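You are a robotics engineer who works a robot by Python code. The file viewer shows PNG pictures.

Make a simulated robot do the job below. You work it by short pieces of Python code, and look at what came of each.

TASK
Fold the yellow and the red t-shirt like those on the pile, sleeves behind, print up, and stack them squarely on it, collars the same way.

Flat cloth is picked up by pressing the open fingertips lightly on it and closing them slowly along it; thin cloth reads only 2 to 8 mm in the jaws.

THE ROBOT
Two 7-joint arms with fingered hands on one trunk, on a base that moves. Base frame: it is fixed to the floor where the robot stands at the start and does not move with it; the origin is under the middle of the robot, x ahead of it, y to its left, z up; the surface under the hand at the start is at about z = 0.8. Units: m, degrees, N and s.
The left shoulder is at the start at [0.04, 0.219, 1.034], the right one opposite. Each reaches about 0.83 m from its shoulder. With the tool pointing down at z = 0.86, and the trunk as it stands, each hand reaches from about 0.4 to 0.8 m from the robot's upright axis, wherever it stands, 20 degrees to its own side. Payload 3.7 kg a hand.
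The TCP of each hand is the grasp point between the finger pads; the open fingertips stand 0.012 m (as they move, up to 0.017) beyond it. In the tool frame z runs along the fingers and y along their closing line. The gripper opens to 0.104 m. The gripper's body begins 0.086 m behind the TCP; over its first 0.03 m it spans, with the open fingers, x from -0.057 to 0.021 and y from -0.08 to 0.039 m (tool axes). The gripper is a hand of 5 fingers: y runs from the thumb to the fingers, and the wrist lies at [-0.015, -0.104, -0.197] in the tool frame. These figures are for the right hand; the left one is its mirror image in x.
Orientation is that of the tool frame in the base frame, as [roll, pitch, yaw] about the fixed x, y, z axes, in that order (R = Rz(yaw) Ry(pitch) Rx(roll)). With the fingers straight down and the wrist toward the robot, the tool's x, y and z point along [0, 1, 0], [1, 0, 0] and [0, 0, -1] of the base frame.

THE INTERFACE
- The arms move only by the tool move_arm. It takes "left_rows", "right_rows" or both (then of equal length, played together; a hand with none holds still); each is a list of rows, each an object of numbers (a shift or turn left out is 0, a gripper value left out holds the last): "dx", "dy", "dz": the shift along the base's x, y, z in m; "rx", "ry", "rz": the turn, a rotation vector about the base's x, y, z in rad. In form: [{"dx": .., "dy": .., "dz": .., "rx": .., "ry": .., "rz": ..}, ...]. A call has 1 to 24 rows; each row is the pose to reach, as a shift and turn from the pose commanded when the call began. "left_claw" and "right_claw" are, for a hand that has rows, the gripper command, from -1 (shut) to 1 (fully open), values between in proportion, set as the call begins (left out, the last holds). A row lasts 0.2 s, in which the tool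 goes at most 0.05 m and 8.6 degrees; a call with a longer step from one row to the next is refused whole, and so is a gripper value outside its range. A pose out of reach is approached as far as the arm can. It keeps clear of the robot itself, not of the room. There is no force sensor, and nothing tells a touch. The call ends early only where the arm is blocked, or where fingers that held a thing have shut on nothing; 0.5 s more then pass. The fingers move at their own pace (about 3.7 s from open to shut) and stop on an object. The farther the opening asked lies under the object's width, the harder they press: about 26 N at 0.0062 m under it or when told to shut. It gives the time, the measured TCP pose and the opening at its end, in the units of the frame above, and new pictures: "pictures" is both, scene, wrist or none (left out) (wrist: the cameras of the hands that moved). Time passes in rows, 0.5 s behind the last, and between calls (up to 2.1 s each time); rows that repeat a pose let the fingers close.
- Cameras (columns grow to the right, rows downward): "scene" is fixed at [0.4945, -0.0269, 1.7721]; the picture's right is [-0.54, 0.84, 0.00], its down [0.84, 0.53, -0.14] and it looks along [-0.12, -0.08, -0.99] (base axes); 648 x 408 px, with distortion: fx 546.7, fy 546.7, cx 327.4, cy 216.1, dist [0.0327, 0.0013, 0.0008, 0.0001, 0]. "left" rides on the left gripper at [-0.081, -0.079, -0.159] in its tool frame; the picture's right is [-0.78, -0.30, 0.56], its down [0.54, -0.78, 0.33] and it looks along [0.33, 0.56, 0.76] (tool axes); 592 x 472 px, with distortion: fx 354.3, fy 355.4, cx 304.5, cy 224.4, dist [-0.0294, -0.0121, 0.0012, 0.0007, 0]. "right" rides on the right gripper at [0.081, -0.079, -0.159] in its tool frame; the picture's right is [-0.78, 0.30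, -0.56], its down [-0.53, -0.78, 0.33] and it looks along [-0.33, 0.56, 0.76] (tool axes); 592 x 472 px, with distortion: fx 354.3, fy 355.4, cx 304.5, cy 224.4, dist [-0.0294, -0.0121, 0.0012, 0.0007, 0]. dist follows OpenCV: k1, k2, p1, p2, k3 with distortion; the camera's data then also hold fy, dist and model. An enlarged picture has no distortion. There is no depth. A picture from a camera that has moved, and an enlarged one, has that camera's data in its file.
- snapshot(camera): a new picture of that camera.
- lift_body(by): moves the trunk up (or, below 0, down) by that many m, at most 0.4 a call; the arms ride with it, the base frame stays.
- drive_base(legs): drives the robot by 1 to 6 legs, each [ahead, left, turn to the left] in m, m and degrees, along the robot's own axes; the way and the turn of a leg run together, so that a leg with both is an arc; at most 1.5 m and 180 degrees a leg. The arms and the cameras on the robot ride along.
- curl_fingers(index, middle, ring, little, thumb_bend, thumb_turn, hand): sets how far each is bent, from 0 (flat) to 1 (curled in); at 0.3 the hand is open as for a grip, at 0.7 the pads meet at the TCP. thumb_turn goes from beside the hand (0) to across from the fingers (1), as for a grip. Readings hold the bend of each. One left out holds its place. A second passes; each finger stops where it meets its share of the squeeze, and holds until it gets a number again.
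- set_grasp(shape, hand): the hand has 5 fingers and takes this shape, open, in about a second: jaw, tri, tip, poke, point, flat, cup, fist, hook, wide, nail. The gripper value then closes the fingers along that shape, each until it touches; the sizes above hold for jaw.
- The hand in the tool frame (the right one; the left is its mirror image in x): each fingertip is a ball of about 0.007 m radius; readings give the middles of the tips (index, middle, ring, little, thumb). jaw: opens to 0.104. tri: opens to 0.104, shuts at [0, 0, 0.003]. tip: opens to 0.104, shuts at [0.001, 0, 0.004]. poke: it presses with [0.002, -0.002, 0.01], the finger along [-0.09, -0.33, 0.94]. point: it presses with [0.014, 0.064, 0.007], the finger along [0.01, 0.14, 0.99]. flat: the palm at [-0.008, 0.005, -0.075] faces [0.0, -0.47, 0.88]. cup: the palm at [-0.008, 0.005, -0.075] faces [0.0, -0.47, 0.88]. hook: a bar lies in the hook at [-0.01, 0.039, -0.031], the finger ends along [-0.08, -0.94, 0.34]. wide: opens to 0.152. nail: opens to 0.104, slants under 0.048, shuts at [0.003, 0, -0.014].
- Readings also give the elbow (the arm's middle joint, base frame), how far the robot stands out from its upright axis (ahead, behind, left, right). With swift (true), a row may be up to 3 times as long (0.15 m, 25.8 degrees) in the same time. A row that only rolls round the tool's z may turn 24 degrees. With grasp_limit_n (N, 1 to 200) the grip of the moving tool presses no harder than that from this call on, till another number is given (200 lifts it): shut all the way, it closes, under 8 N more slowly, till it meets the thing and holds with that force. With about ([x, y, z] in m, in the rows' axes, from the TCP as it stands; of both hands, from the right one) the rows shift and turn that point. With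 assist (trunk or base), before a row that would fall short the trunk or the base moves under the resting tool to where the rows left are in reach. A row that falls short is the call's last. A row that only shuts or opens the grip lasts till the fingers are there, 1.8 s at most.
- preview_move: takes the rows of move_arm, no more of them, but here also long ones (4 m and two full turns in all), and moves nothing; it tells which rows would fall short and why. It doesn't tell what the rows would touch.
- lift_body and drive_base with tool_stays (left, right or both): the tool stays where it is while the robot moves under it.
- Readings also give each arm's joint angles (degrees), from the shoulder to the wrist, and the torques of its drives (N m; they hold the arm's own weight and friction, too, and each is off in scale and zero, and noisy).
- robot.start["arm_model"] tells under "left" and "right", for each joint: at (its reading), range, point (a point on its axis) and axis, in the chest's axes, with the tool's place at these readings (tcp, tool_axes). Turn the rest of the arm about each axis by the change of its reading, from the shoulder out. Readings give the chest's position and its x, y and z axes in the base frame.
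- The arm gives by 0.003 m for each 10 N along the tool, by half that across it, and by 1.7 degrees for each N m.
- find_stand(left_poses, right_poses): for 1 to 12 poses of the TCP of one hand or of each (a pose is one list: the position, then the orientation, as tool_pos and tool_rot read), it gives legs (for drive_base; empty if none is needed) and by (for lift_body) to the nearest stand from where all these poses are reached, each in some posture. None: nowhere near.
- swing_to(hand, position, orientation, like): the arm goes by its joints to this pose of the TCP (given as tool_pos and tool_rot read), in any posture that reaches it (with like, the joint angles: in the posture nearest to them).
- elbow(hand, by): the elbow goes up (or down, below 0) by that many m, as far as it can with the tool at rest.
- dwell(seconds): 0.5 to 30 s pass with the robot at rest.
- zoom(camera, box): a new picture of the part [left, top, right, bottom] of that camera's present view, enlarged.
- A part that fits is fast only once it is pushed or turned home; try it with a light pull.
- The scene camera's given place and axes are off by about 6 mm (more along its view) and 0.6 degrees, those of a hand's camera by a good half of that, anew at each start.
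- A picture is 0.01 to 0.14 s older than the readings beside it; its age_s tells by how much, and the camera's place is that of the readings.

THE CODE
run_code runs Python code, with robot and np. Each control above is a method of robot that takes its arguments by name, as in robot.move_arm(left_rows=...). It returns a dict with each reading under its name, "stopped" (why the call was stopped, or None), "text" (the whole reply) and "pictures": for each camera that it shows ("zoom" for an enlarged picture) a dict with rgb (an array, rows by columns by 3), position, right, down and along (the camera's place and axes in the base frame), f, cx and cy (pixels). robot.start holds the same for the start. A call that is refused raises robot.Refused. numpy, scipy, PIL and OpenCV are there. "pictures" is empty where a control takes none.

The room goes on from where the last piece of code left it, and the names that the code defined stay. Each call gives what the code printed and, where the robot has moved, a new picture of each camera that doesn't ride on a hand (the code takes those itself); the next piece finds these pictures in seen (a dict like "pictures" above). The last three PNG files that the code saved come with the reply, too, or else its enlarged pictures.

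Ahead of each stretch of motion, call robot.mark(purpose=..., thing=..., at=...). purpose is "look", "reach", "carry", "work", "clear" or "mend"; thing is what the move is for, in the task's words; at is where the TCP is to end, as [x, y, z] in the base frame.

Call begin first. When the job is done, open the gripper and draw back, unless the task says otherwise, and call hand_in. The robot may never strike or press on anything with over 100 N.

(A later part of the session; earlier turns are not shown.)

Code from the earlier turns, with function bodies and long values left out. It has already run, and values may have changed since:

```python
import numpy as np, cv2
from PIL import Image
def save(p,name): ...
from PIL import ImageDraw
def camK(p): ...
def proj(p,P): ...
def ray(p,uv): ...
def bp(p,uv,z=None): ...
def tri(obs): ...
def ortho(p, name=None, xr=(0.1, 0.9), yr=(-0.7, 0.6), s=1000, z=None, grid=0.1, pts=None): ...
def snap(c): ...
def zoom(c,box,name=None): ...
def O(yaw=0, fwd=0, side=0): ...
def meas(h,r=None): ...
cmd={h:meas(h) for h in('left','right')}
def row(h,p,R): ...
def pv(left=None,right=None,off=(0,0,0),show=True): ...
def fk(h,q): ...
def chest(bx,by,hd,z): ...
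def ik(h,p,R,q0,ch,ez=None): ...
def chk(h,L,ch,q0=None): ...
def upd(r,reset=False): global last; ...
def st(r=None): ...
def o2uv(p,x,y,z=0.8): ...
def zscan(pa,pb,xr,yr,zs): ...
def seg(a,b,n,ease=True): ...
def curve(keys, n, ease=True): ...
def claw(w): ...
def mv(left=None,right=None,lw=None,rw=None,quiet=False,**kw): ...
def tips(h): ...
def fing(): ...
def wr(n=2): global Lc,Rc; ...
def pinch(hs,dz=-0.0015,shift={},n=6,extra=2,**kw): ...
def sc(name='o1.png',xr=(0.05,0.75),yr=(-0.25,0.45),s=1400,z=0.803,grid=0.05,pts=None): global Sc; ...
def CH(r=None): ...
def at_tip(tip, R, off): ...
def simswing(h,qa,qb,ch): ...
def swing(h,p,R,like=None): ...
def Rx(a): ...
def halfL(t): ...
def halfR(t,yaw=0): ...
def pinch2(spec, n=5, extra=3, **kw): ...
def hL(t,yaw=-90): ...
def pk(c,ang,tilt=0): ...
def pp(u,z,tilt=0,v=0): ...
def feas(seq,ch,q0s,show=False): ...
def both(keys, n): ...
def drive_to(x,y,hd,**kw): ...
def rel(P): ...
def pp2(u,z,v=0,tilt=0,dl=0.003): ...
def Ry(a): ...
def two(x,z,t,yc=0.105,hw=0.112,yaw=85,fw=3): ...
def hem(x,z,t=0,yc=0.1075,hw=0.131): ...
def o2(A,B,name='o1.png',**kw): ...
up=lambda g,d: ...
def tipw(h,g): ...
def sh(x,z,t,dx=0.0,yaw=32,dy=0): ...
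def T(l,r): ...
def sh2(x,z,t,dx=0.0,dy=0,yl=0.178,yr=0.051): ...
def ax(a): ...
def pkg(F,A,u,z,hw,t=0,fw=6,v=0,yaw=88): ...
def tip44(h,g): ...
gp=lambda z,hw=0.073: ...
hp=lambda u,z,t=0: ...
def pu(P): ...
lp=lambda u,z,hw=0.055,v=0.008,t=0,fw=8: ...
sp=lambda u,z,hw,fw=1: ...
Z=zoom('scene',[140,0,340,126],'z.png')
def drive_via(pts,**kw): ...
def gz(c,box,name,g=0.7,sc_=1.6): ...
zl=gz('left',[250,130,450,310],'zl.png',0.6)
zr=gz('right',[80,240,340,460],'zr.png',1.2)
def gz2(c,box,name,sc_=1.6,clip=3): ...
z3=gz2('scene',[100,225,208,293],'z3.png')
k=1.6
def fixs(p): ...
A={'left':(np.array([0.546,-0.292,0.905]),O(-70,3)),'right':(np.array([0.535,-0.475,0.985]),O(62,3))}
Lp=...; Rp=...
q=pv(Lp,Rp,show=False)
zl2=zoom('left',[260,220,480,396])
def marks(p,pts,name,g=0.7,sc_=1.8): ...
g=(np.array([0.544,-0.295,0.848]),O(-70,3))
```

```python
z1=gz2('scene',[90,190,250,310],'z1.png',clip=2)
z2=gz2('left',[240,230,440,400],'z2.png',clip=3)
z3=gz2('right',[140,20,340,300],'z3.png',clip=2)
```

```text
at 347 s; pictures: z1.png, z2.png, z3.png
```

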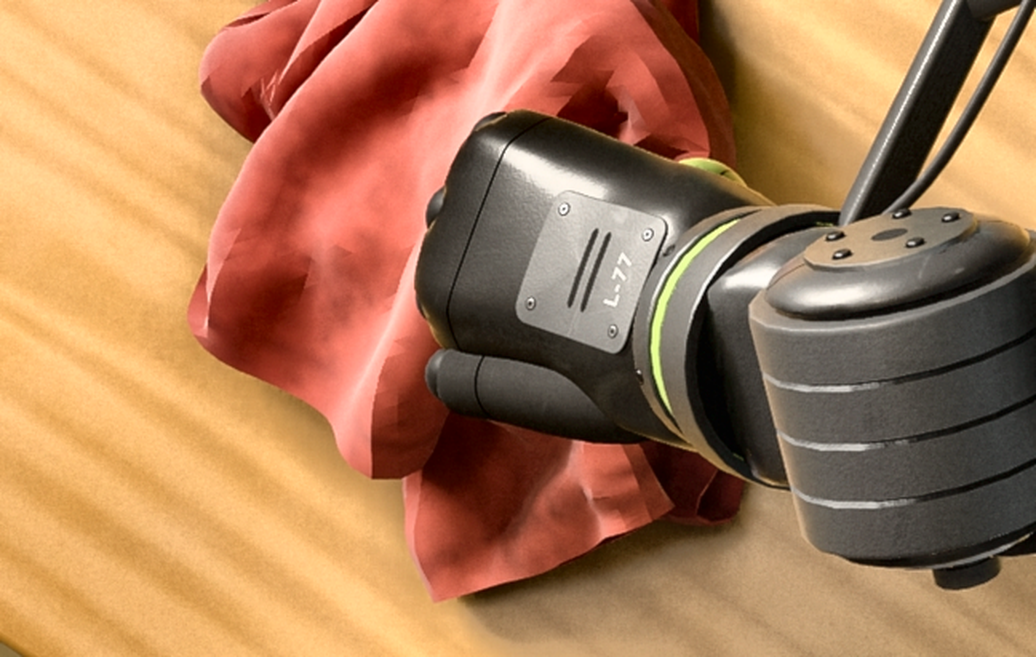

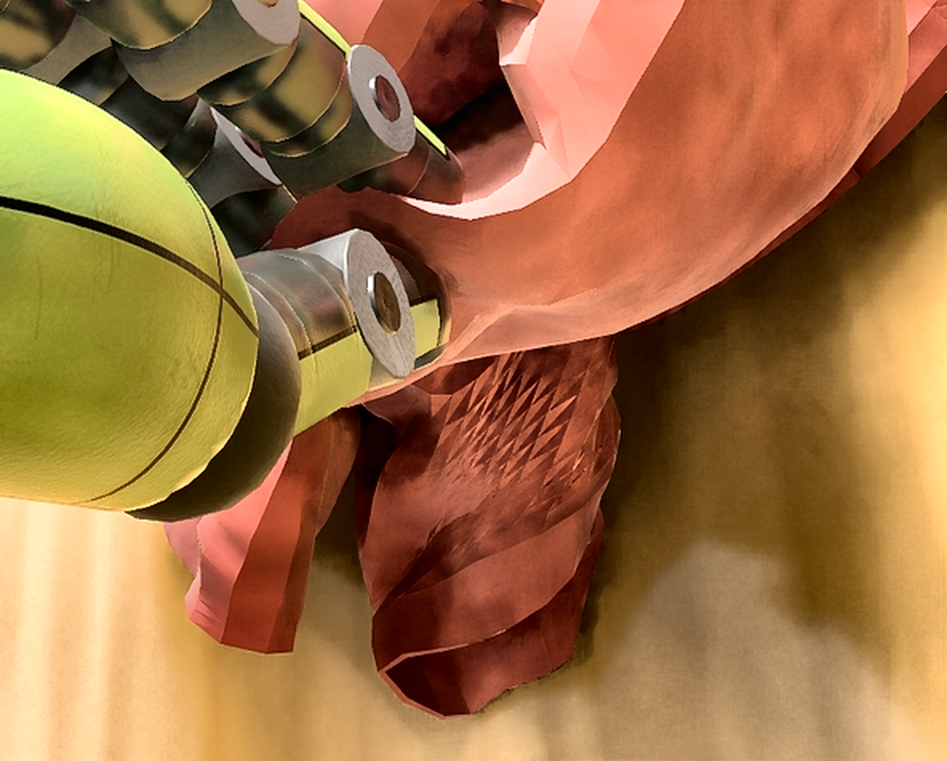

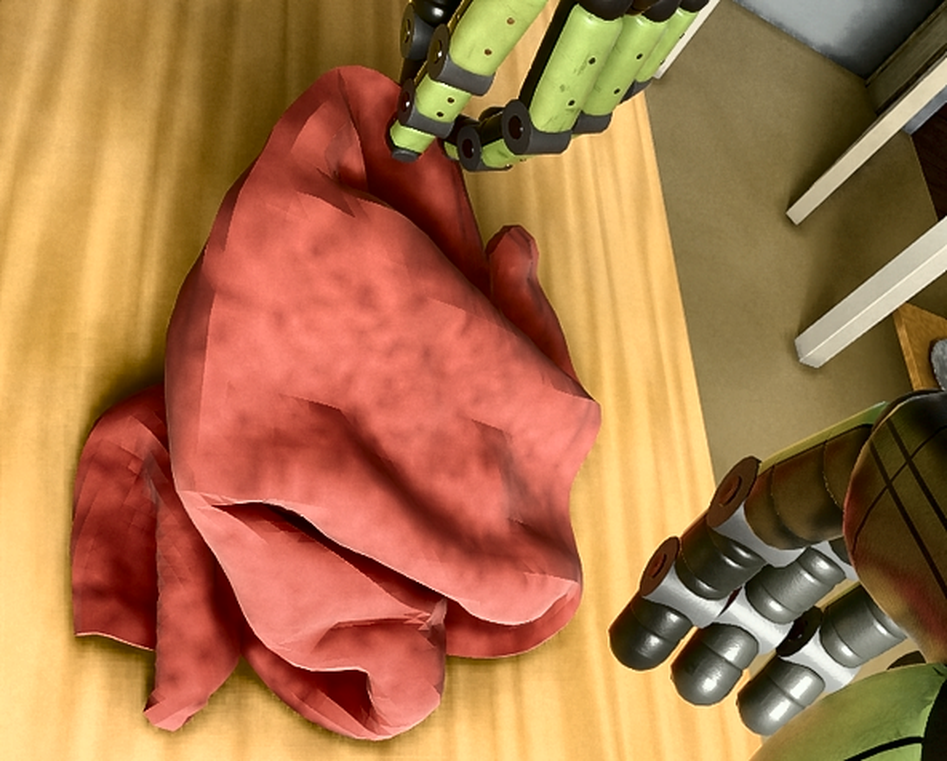

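```python
robot.mark(purpose='work',thing='red t-shirt',at=[0.49,-0.16,1.04])
A={'left':(np.array([0.49,-0.16,1.04]),O(-78,3)),'right':(np.array([0.52,-0.42,0.99]),O(55,3))}
Lp,Rp=both([dict(cmd),A],7);q=pv(Lp,Rp,show=False);print(q['text'][:100])
if 'every row' in q['text']: mv(Lp,Rp)
wr();z1=gz2('scene',[90,160,310,330],'z1.png',clip=1.5)
```

```text
every row is in reach
left fingertips at the last pose, as now bent (base frame): [[0.484, -0.168, 1
t 348.9 stopped None base [-0.058, -0.2228, 0.1] chest [-0.0573, -0.2227, 1.129]
  left [0.4902, -0.1609, 1.0404] [176.9, -0.1, 11.9] w 0.0 cmd [ 0.49 -0.16  1.04] q [85.9, 27.2, -61.8, 74.4, 100.1, -79.9, -31.7] elb [0.269, 0.127, 1.1181]
  right [0.5197, -0.42, 0.9899] [177.1, -0.2, 144.9] w 0.037 cmd [ 0.52 -0.42  0.99] q [75.6, 43.1, -55.4, 80.0, 90.2, -75.0, -23.1] elb [0.2179, -0.646, 1.08]
at 350 s; pictures: scene, w.png, z1.png
```

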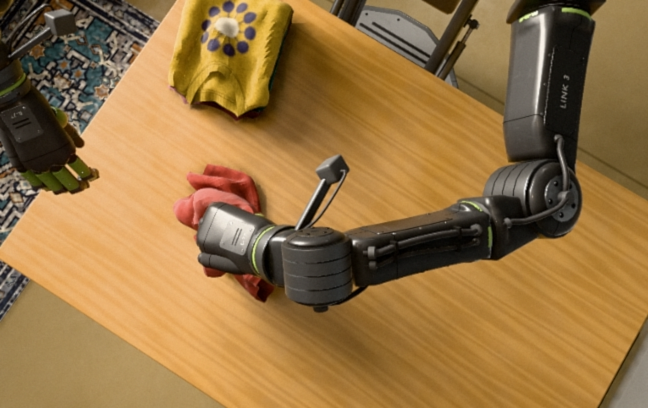

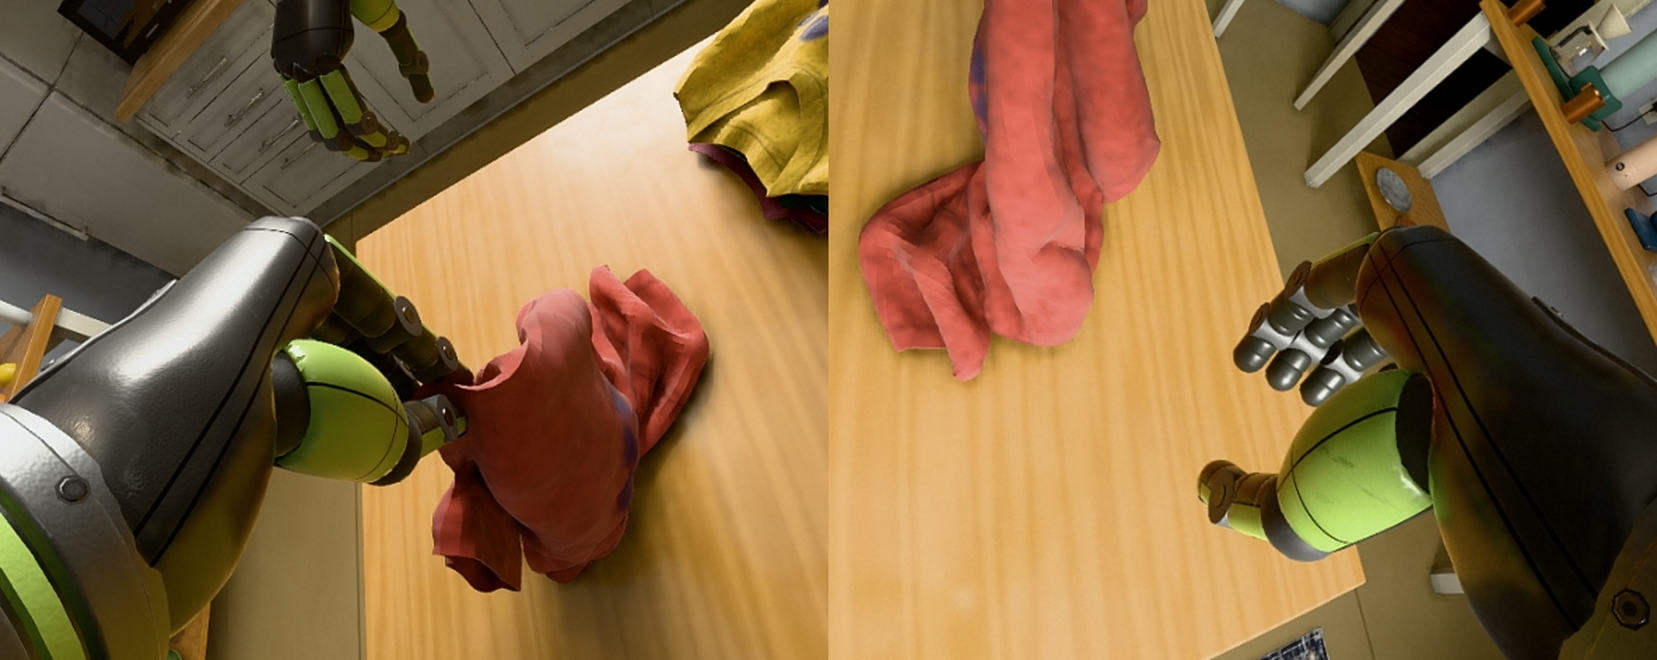

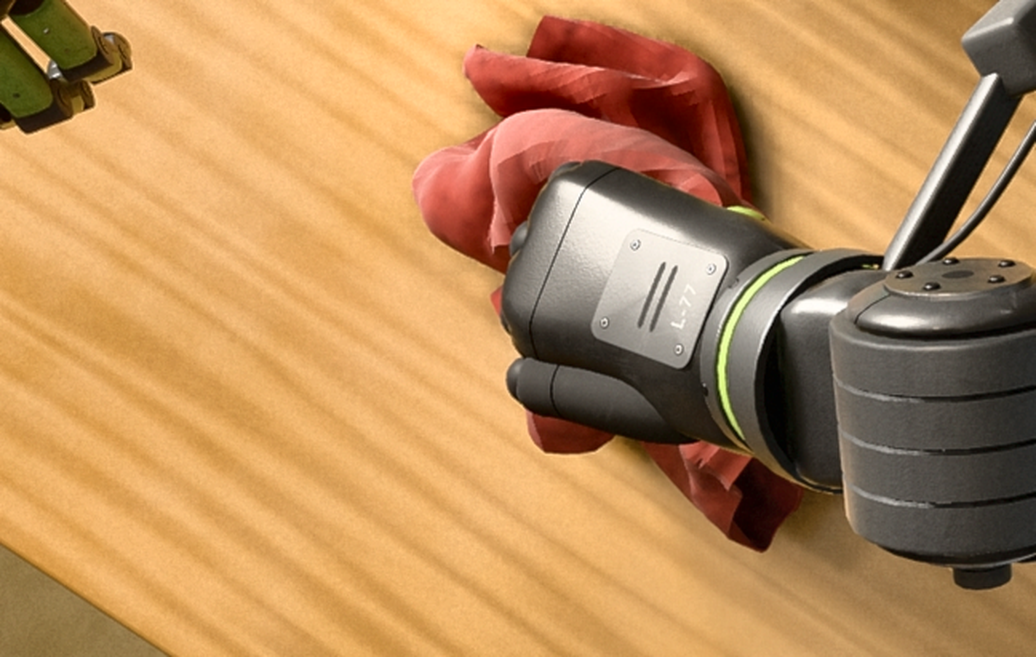

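```python
z2=gz2('left',[280,170,540,440],'z2.png',clip=2.5)
z3=gz2('right',[0,0,260,280],'z3.png',clip=2)
```

```text
at 350 s; pictures: z2.png, z3.png
```

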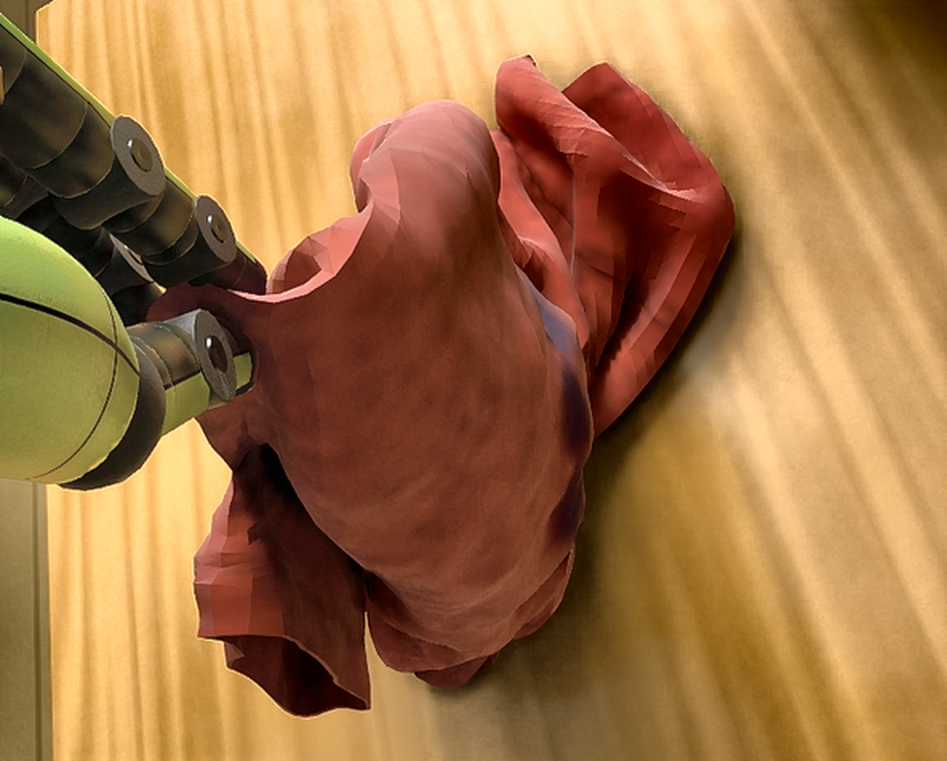

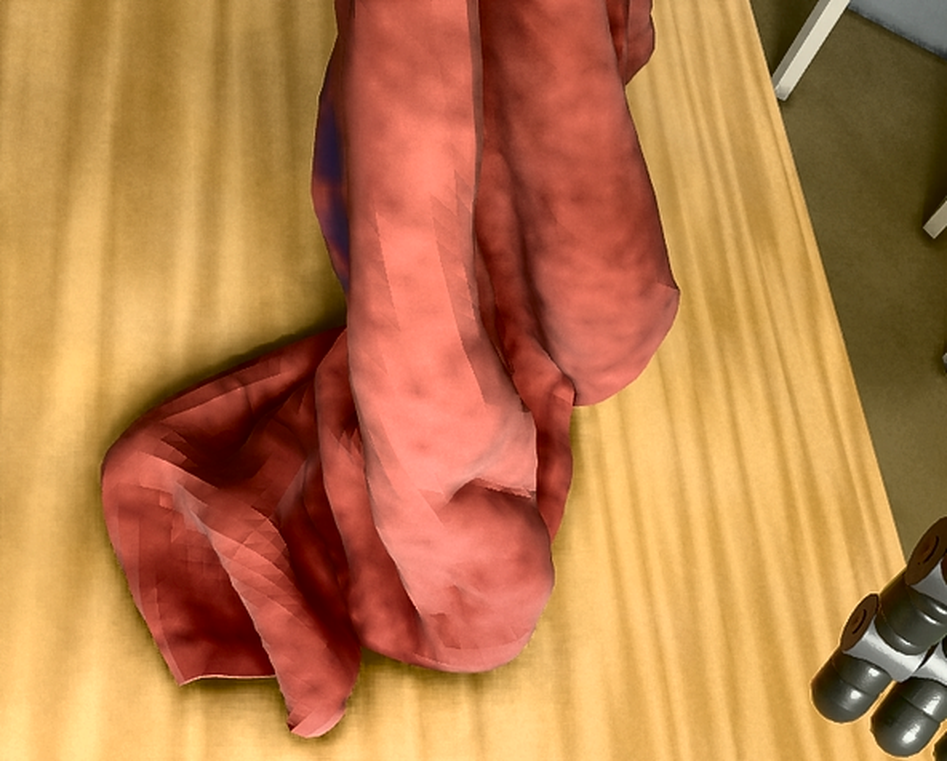

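```python
robot.mark(purpose='carry',thing='red t-shirt',at=[0.42,0.1,1.3])
r=robot.lift_body(by=0.09);upd(r,True)
A={'left':(np.array([0.47,-0.14,1.295]),O(-78,12)),'right':(np.array([0.45,-0.42,1.16]),O(62,22))}
Lp,Rp=both([dict(cmd),A],7);q=pv(Lp,Rp,show=False);print(q['text'][:100])
if 'every row' in q['text']: mv(Lp,Rp);drive_to(-0.11,0.03,0)
wr();z1=gz2('scene',[220,130,560,400],'z1.png',clip=1.5)
```

```text
every row is in reach
left fingertips at the last pose, as now bent (base frame): [[0.464, -0.148, 1
t 354.3 stopped None base [-0.058, -0.2228, 0.1] chest [-0.0565, -0.223, 1.2199]
  left [0.4696, -0.1402, 1.2964] [168.0, 0.1, 12.2] w 0.0 cmd [ 0.47  -0.14   1.295] q [99.5, 27.1, -53.2, 66.3, 109.0, -89.3, -28.7] elb [0.263, 0.127, 1.28]
  right [0.4501, -0.4197, 1.1608] [158.2, 0.2, 151.7] w 0.037 cmd [ 0.45 -0.42  1.16] q [67.0, 57.0, -41.0, 98.3, 106.5, -67.0, -26.6] elb [0.1549, -0.7002, 1.1619]
t 356.9 stopped None base [-0.1156, 0.0277, 0.1] chest [-0.1088, 0.0283, 1.2197]
  left [0.4175, 0.1113, 1.2959] [167.9, 0.1, 12.2] w 0.0 cmd [0.4175 0.1113 1.2959] q [99.5, 27.1, -53.2, 66.4, 109.0, -89.3, -28.7] elb [0.211, 0.3779, 1.2801]
  right [0.3976, -0.1683, 1.1609] [158.2, 0.2, 151.8] w 0.037 cmd [ 0.3976 -0.1683  1.1609] q [66.9, 57.0, -41.0, 98.5, 106.5, -67.0, -26.5] elb [0.1032, -0.4499, 1.1621]
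at 359 s; pictures: scene, w.png, z1.png
```

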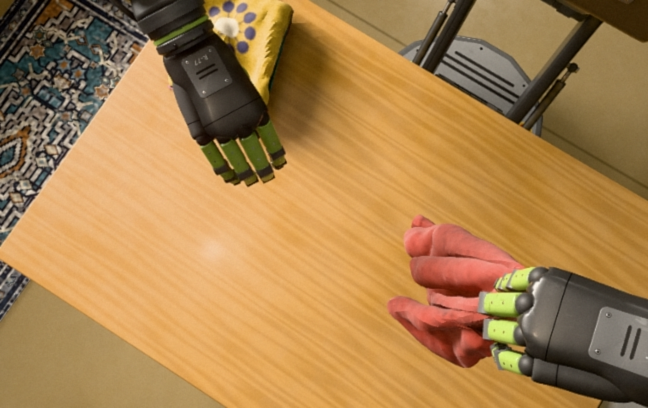

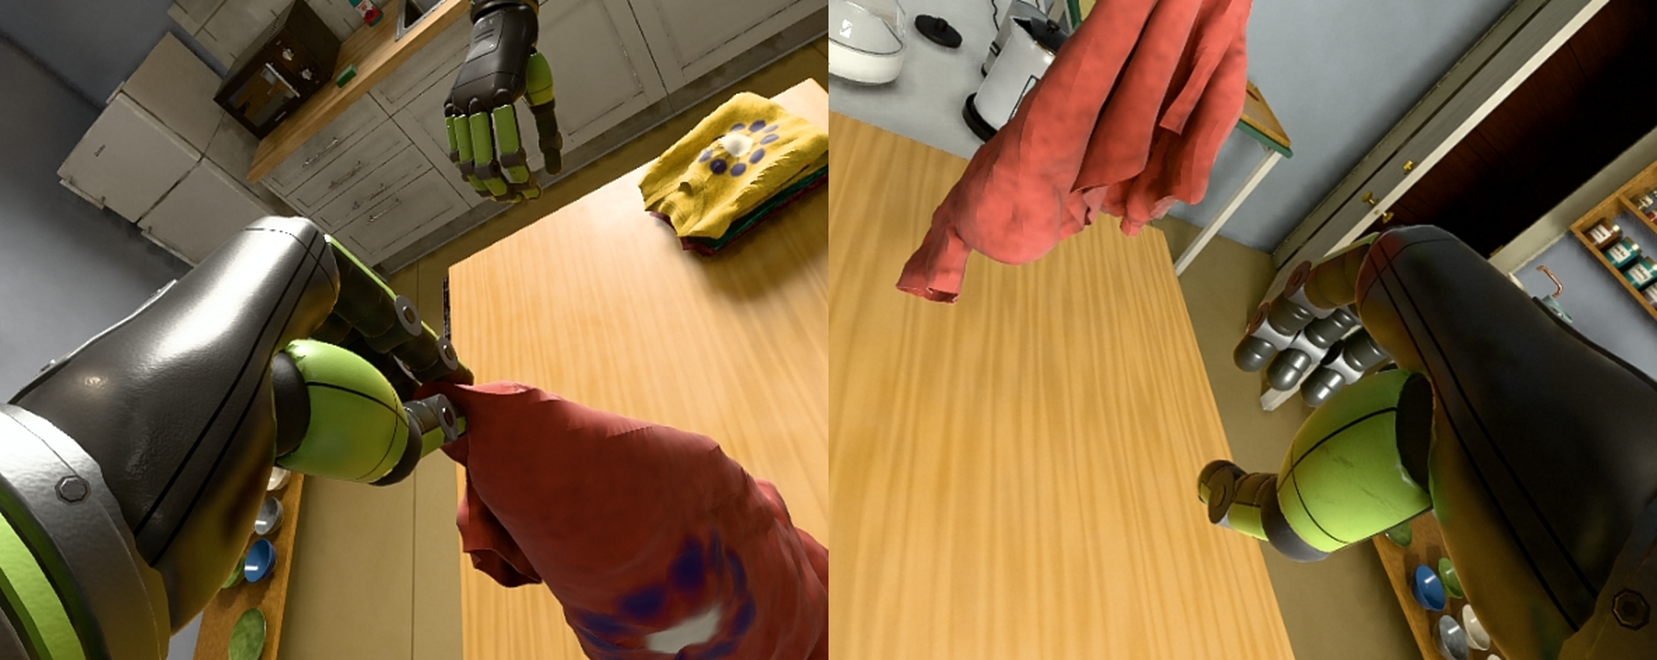

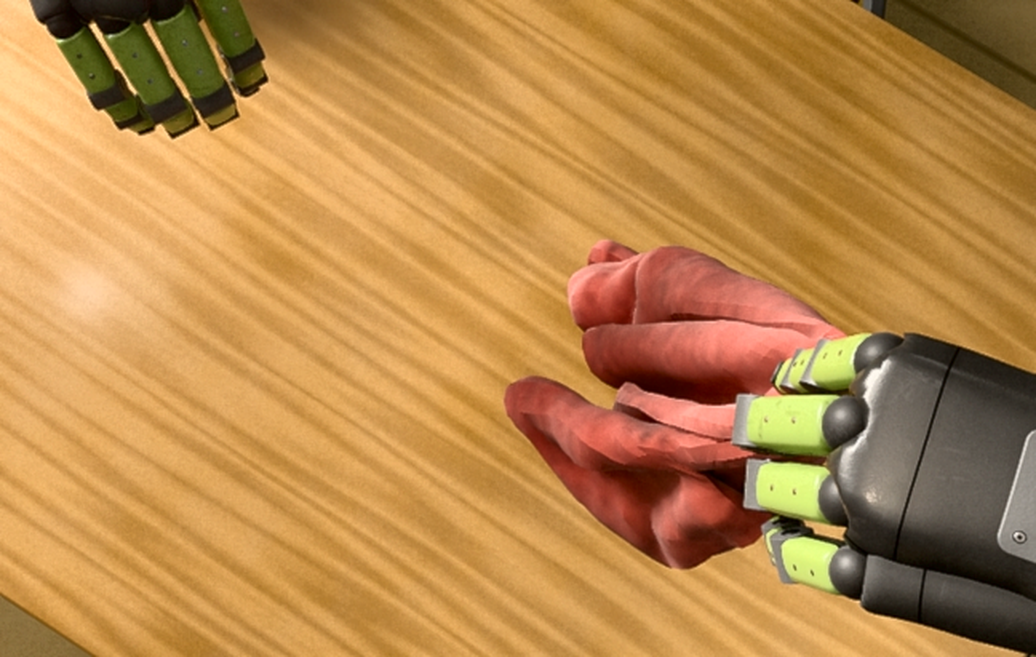

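```python
z2=gz2('right',[30,0,330,240],'z2.png',clip=2.5,sc_=2)
z3=gz2('right',[140,40,310,180],'z3.png',clip=2.5,sc_=2)
z4=gz2('scene',[370,200,530,380],'z4.png',clip=2)
```

```text
at 363 s; pictures: z2.png, z3.png, z4.png
```

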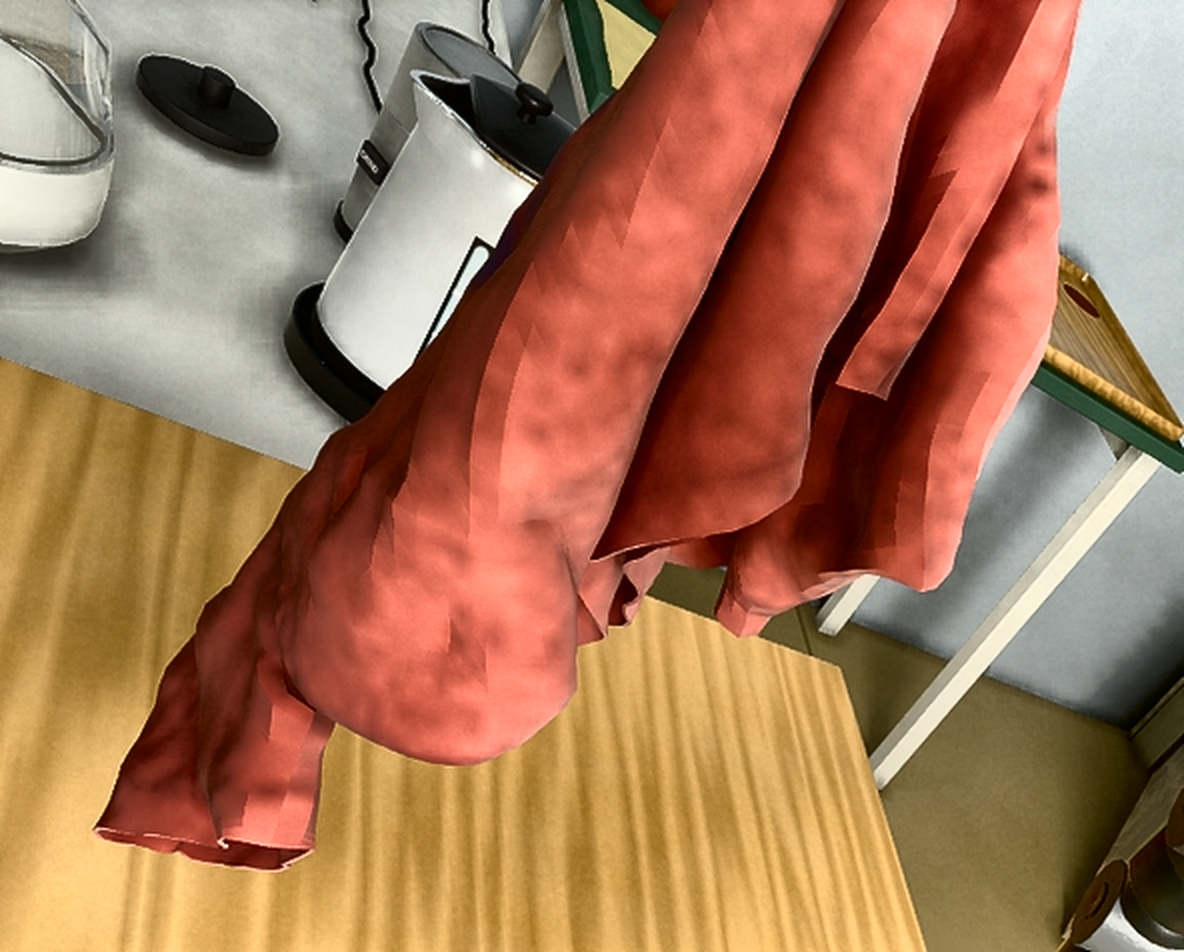

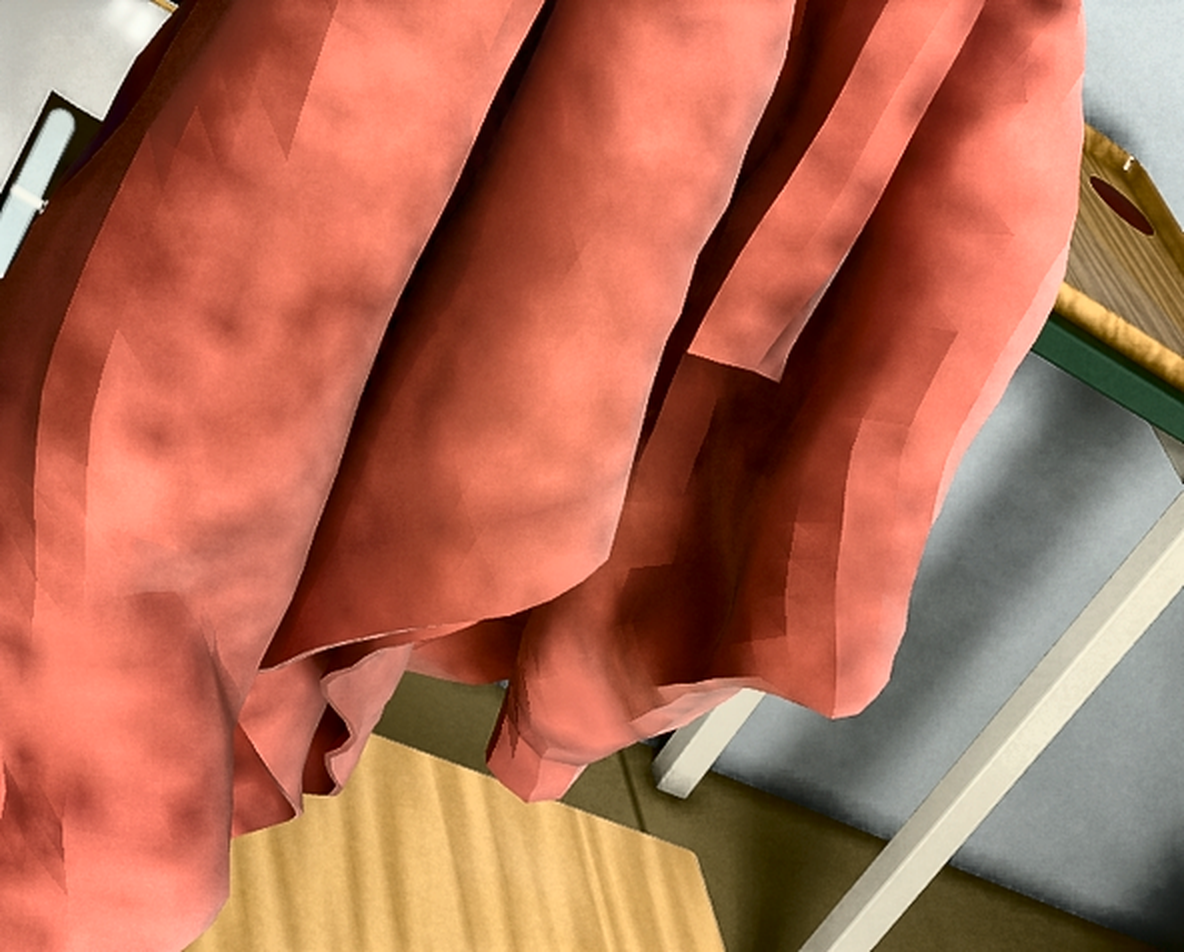

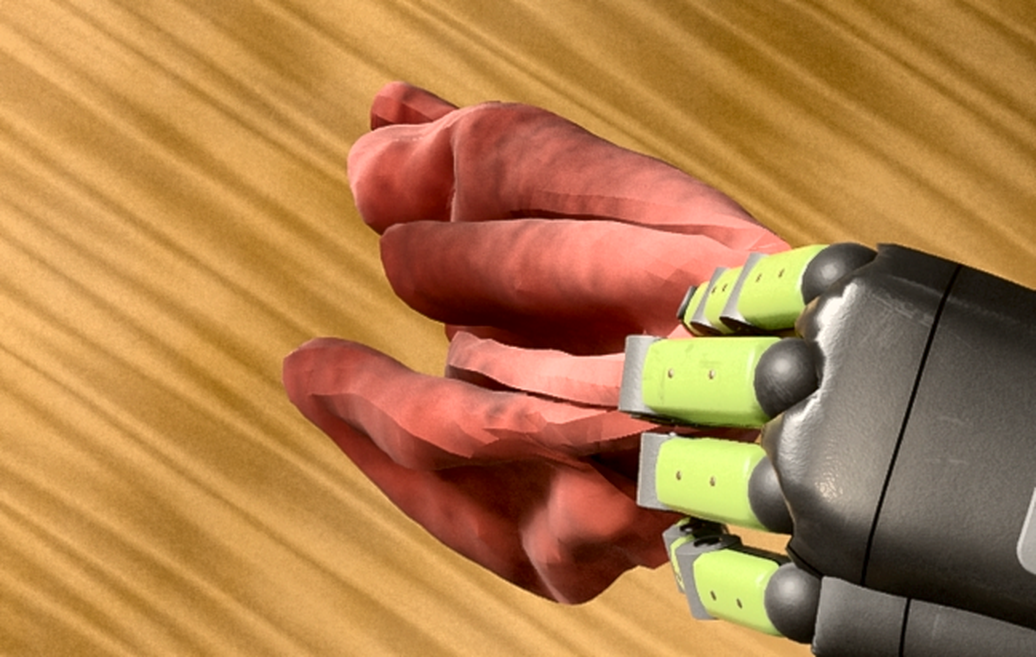

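```python
S4=fixs(z4)
for n,a,b in(('corner L',(836,384),(455,333)),('corner R',(886,399),(447,375)),('near pleat',(800,490),(382,240)),('far pleat',(930,590),(415,468)),('far low',(740,635),(288,365)),('lump',(520,745),(350,165)),('cuff',(290,868),(375,100))):
    print(n,tri([(z2,np.array(a)/2),(S4,np.array(b)/1.6)]))
print(meas('left')[0])
```

```text
corner L (array([0.4307, 0.0806, 1.1381]), [0.0022, 0.0022])
corner R (array([0.445 , 0.0837, 1.1405]), [0.0041, 0.0041])
near pleat (array([0.4184, 0.0463, 1.1238]), [0.0046, 0.0046])
far pleat (array([0.4833, 0.0884, 1.0944]), [0.018, 0.018])
far low (array([0.4524, 0.0564, 1.0595]), [0.0109, 0.0109])
lump (array([0.3874, 0.0325, 1.0243]), [0.0037, 0.0037])
cuff (array([0.35  , 0.0316, 0.9581]), [0.0045, 0.0045])
[0.4175 0.1113 1.2959]
at 363 s; pictures: none, as the robot has not moved
```

```python
z5=gz2('left',[290,250,592,472],'z5.png',clip=3,sc_=2)
z6=gz2('scene',[430,300,530,380],'z6.png',clip=2)
print(Lc['position'],Rc['position'])
for z in(1.22,1.18,1.14,1.10,1.05): print(z,bp(Lc,np.array([(470,550),(505,585),(540,580),(690,632)])/1.4,z))
```

```text
[0.3162 0.2001 1.4346] [ 0.2633 -0.2465  1.2795]
1.22 [[0.4529 0.1441 1.22  ]
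 [0.4357 0.161  1.22  ]
 [0.4187 0.1609 1.22  ]
 [0.3643 0.184  1.22  ]]
1.18 [[0.4783 0.1337 1.18  ]
 [0.458  0.1537 1.18  ]
 [0.4378 0.1536 1.18  ]
 [0.3733 0.181  1.18  ]]
1.14 [[0.5038 0.1233 1.14  ]
 [0.4802 0.1464 1.14  ]
 [0.4569 0.1463 1.14  ]
 [0.3823 0.178  1.14  ]]
1.1 [[0.5293 0.1128 1.1   ]
 [0.5025 0.1391 1.1   ]
 [0.476  0.139  1.1   ]
 [0.3912 0.1751 1.1   ]]
1.05 [[0.5611 0.0998 1.05  ]
 [0.5303 0.13   1.05  ]
 [0.4998 0.1298 1.05  ]
 [0.4024 0.1713 1.05  ]]
at 363 s; pictures: z5.png, z6.png
```

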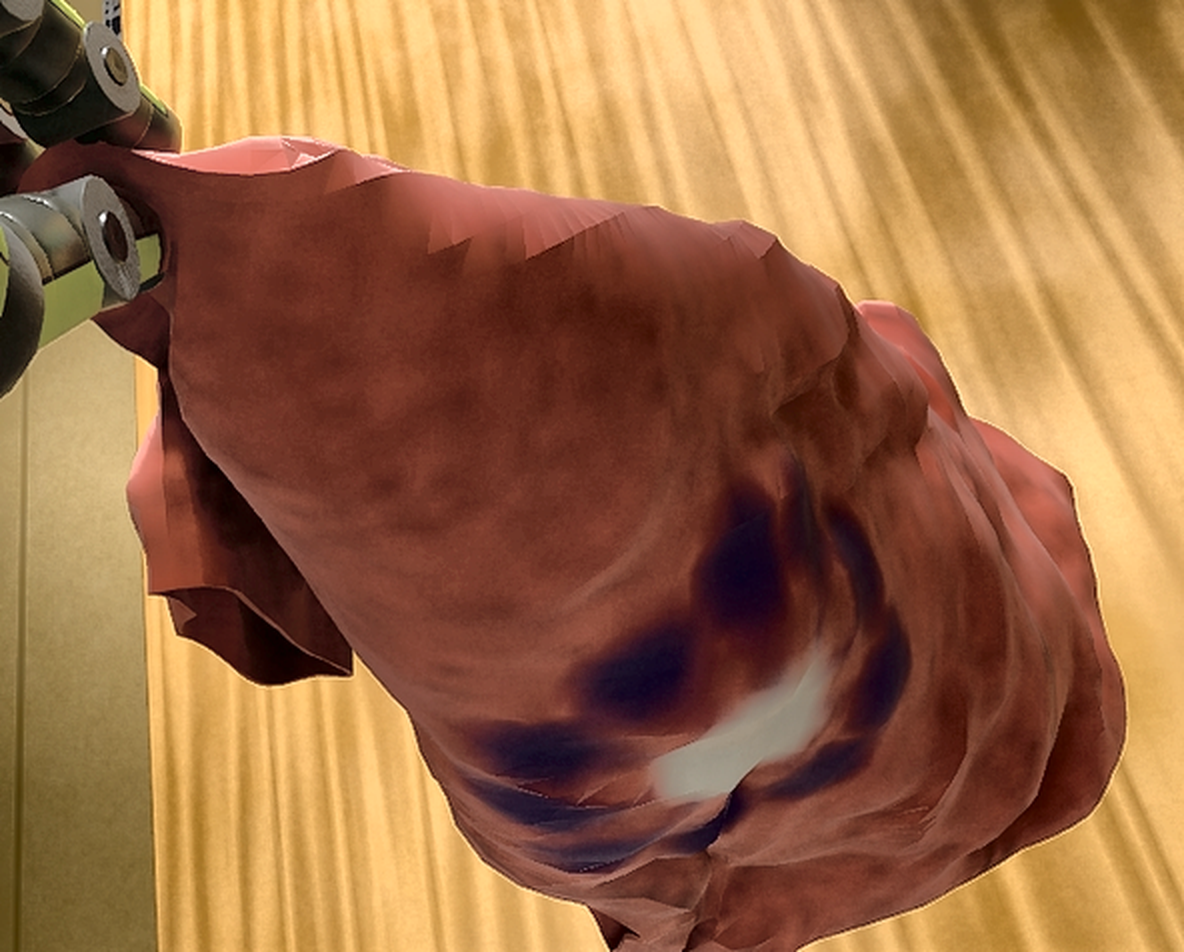

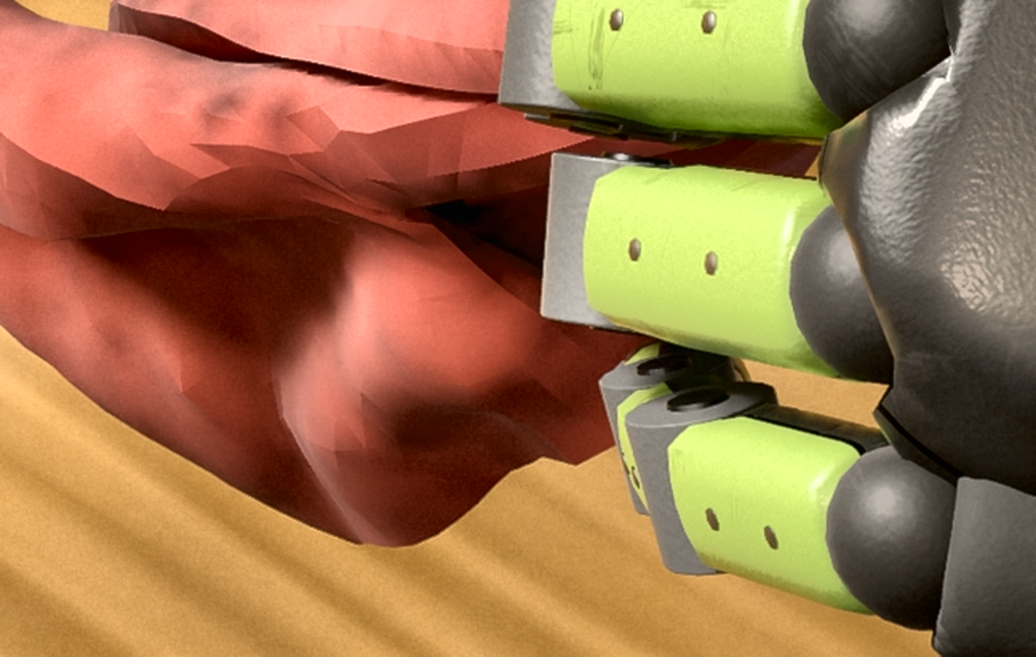

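```python
robot.mark(purpose='work',thing='red t-shirt',at=[0.42,-0.1,0.84])
P=lambda x,y,z,yaw,fw=3:(np.array([x,y,z]),O(yaw,fw))
K=[dict(cmd),{'left':P(0.41,0.22,1.13,-74,6),'right':P(0.40,-0.22,1.12,58,14)},{'left':P(0.415,0.07,0.985,-70,0),'right':P(0.40,-0.28,1.06,54,8)},{'left':P(0.42,-0.09,0.85,-66,-6),'right':P(0.42,-0.30,1.0,50,3)}]
Lp,Rp=both(K,20);q=pv(Lp,Rp,show=False);print(q['text'][:300])
if 'every row' in q['text']: mv(Lp,Rp)
wr();sc('o1.png',xr=(0.15,0.7),yr=(-0.3,0.35),s=1600)
```

```text
every row is in reach
left fingertips at the last pose, as now bent (base frame): [[0.415, -0.099, 0.845], [0.433, -0.089, 0.846], [0.445, -0.08, 0.85], [0.46, -0.076, 0.862], [0.418, -0.085, 0.848]]
right fingertips at the last pose, as now bent (base frame): [[0.431, -0.278, 0.997], [0.444, -0.289
t 368.0 stopped None base [-0.1156, 0.0275, 0.1] chest [-0.1089, 0.0255, 1.2198]
  left [0.4196, -0.0915, 0.8498] [-173.9, 0.1, 23.8] w 0.0 cmd [ 0.42 -0.09  0.85] q [65.2, -1.1, -78.3, 55.7, 69.7, -55.1, -13.4] elb [0.2162, 0.2219, 1.091]
  right [0.4199, -0.3013, 0.9994] [177.0, 0.1, 140.1] w 0.037 cmd [ 0.42 -0.3   1.  ] q [57.6, 61.9, -48.6, 86.1, 96.3, -67.0, -35.4] elb [0.0721, -0.4639, 1.144]
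at 368 s; pictures: scene, w.png, o1.png
```

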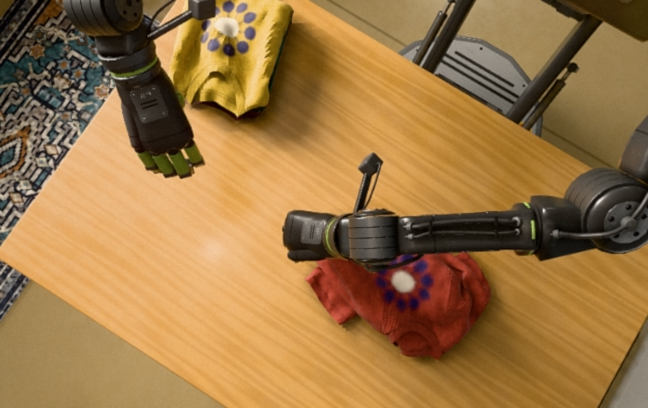

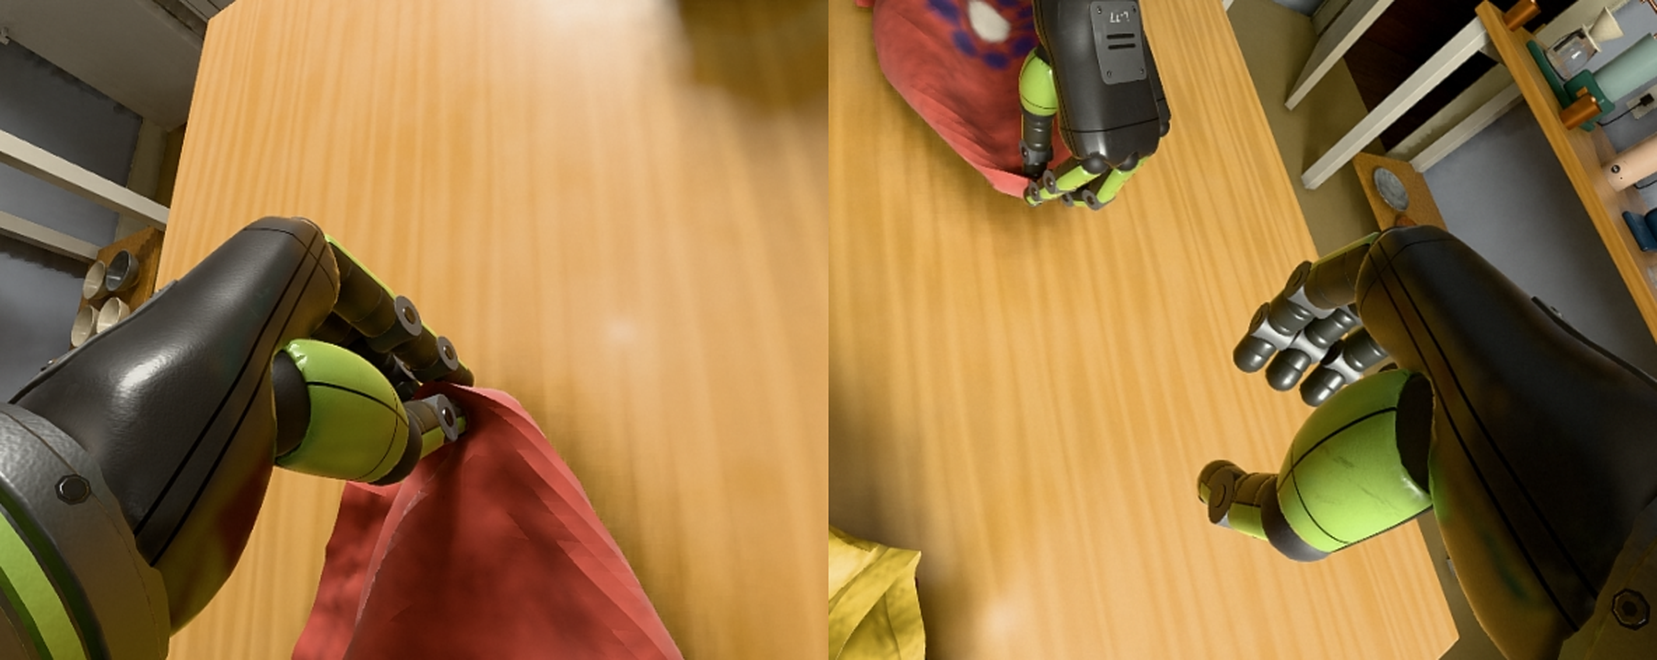

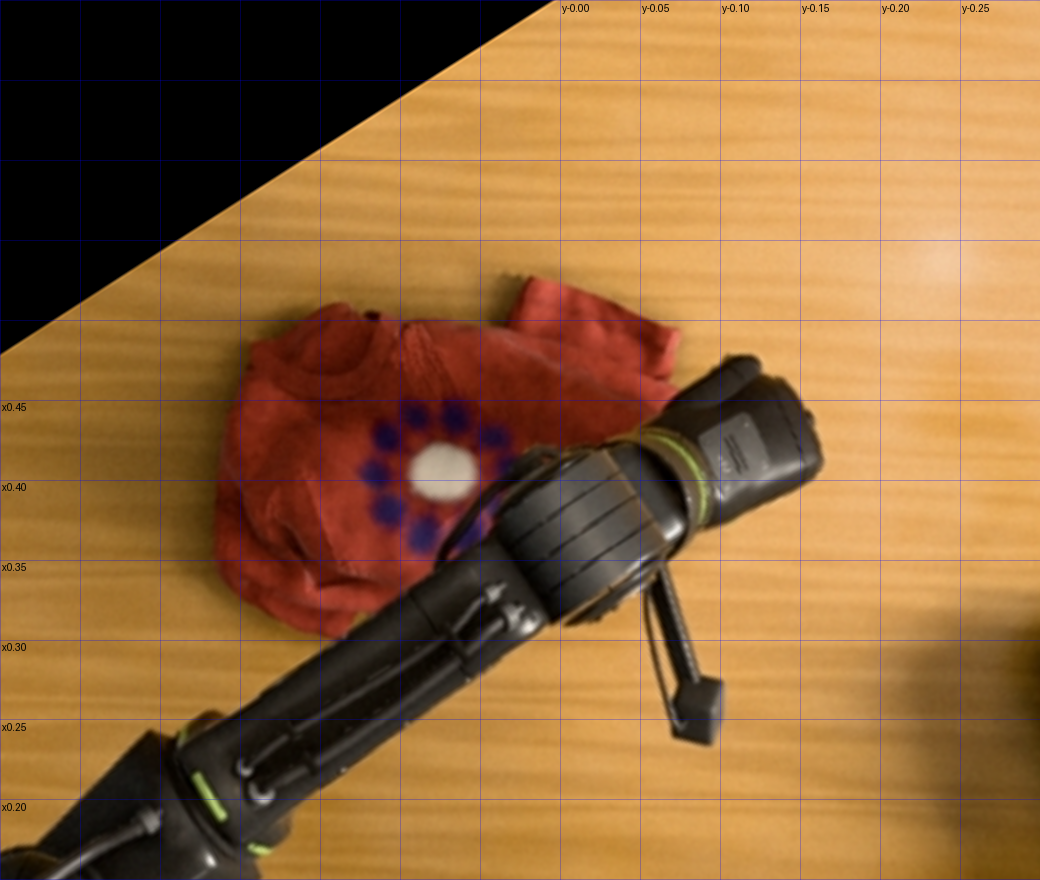

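```python
robot.mark(purpose='reach',thing='red t-shirt',at=[0.26,0.28,0.97])
K=[dict(cmd),{'left':P(0.42,-0.095,0.90,-66,-2),'right':P(0.42,-0.295,1.0,50,3)},{'left':P(0.35,0.10,0.985,-60,3),'right':P(0.44,-0.24,0.99,52,3)},{'left':P(0.24,0.27,0.98,-55,3),'right':P(0.45,-0.17,0.97,55,3)}]
Lp,Rp=both(K,14);Lp=[cmd['left']]*3+Lp;Rp=[cmd['right']]*3+Rp
q=pv(Lp,Rp,show=False);print(q['text'][:100])
if 'every row' in q['text']: mv(Lp,Rp,0.034,0.036)
wr();Z=fixs(zoom('scene',[270,140,560,380]));ortho(Z,'o1.png',xr=(0.1,0.6),yr=(-0.2,0.32),s=2000,z=0.81,grid=0.05)
```

```text
every row is in reach
left fingertips at the last pose, as now bent (base frame): [[0.237, 0.26, 0.9
Traceback (most recent call last):
  File "code130", line 5, in <module>
    if 'every row' in q['text']: mv(Lp,Rp,0.034,0.036)
                                 ~~^^^^^^^^^^^^^^^^^^^
  File "code9", line 26, in mv
    r=robot.move_arm(**kw);upd(r)
Refused: row 10 steps farther than a row can; nothing moved
at 368 s; pictures: scene
```

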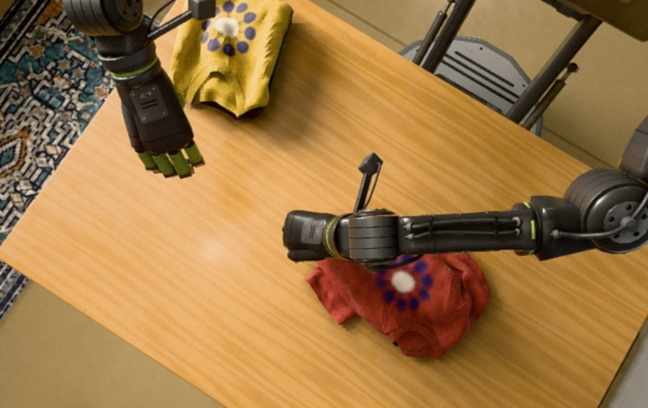

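```python
Lp,Rp=both(K,17);Lp=[cmd['left']]*3+Lp;Rp=[cmd['right']]*3+Rp
mv(Lp,Rp,0.034,0.036)
wr();Z=fixs(zoom('scene',[270,140,560,380]));ortho(Z,'o1.png',xr=(0.1,0.6),yr=(-0.2,0.32),s=2000,z=0.81,grid=0.05)
```

```text
t 373.9 stopped None base [-0.1156, 0.0275, 0.1] chest [-0.1102, 0.0285, 1.2195]
  left [0.2391, 0.2688, 0.9797] [176.9, 0.0, 35.0] w 0.0351 cmd [0.24 0.27 0.98] q [53.1, 86.2, -62.7, 131.4, 90.9, -45.0, -14.2] elb [-0.0369, 0.5631, 1.204]
  right [0.4489, -0.1705, 0.9698] [177.2, -0.2, 144.9] w 0.037 cmd [ 0.45 -0.17  0.97] q [60.2, 45.5, -54.0, 85.0, 85.0, -64.8, -26.2] elb [0.1369, -0.4061, 1.1139]
at 374 s; pictures: scene, w.png, o1.png
```

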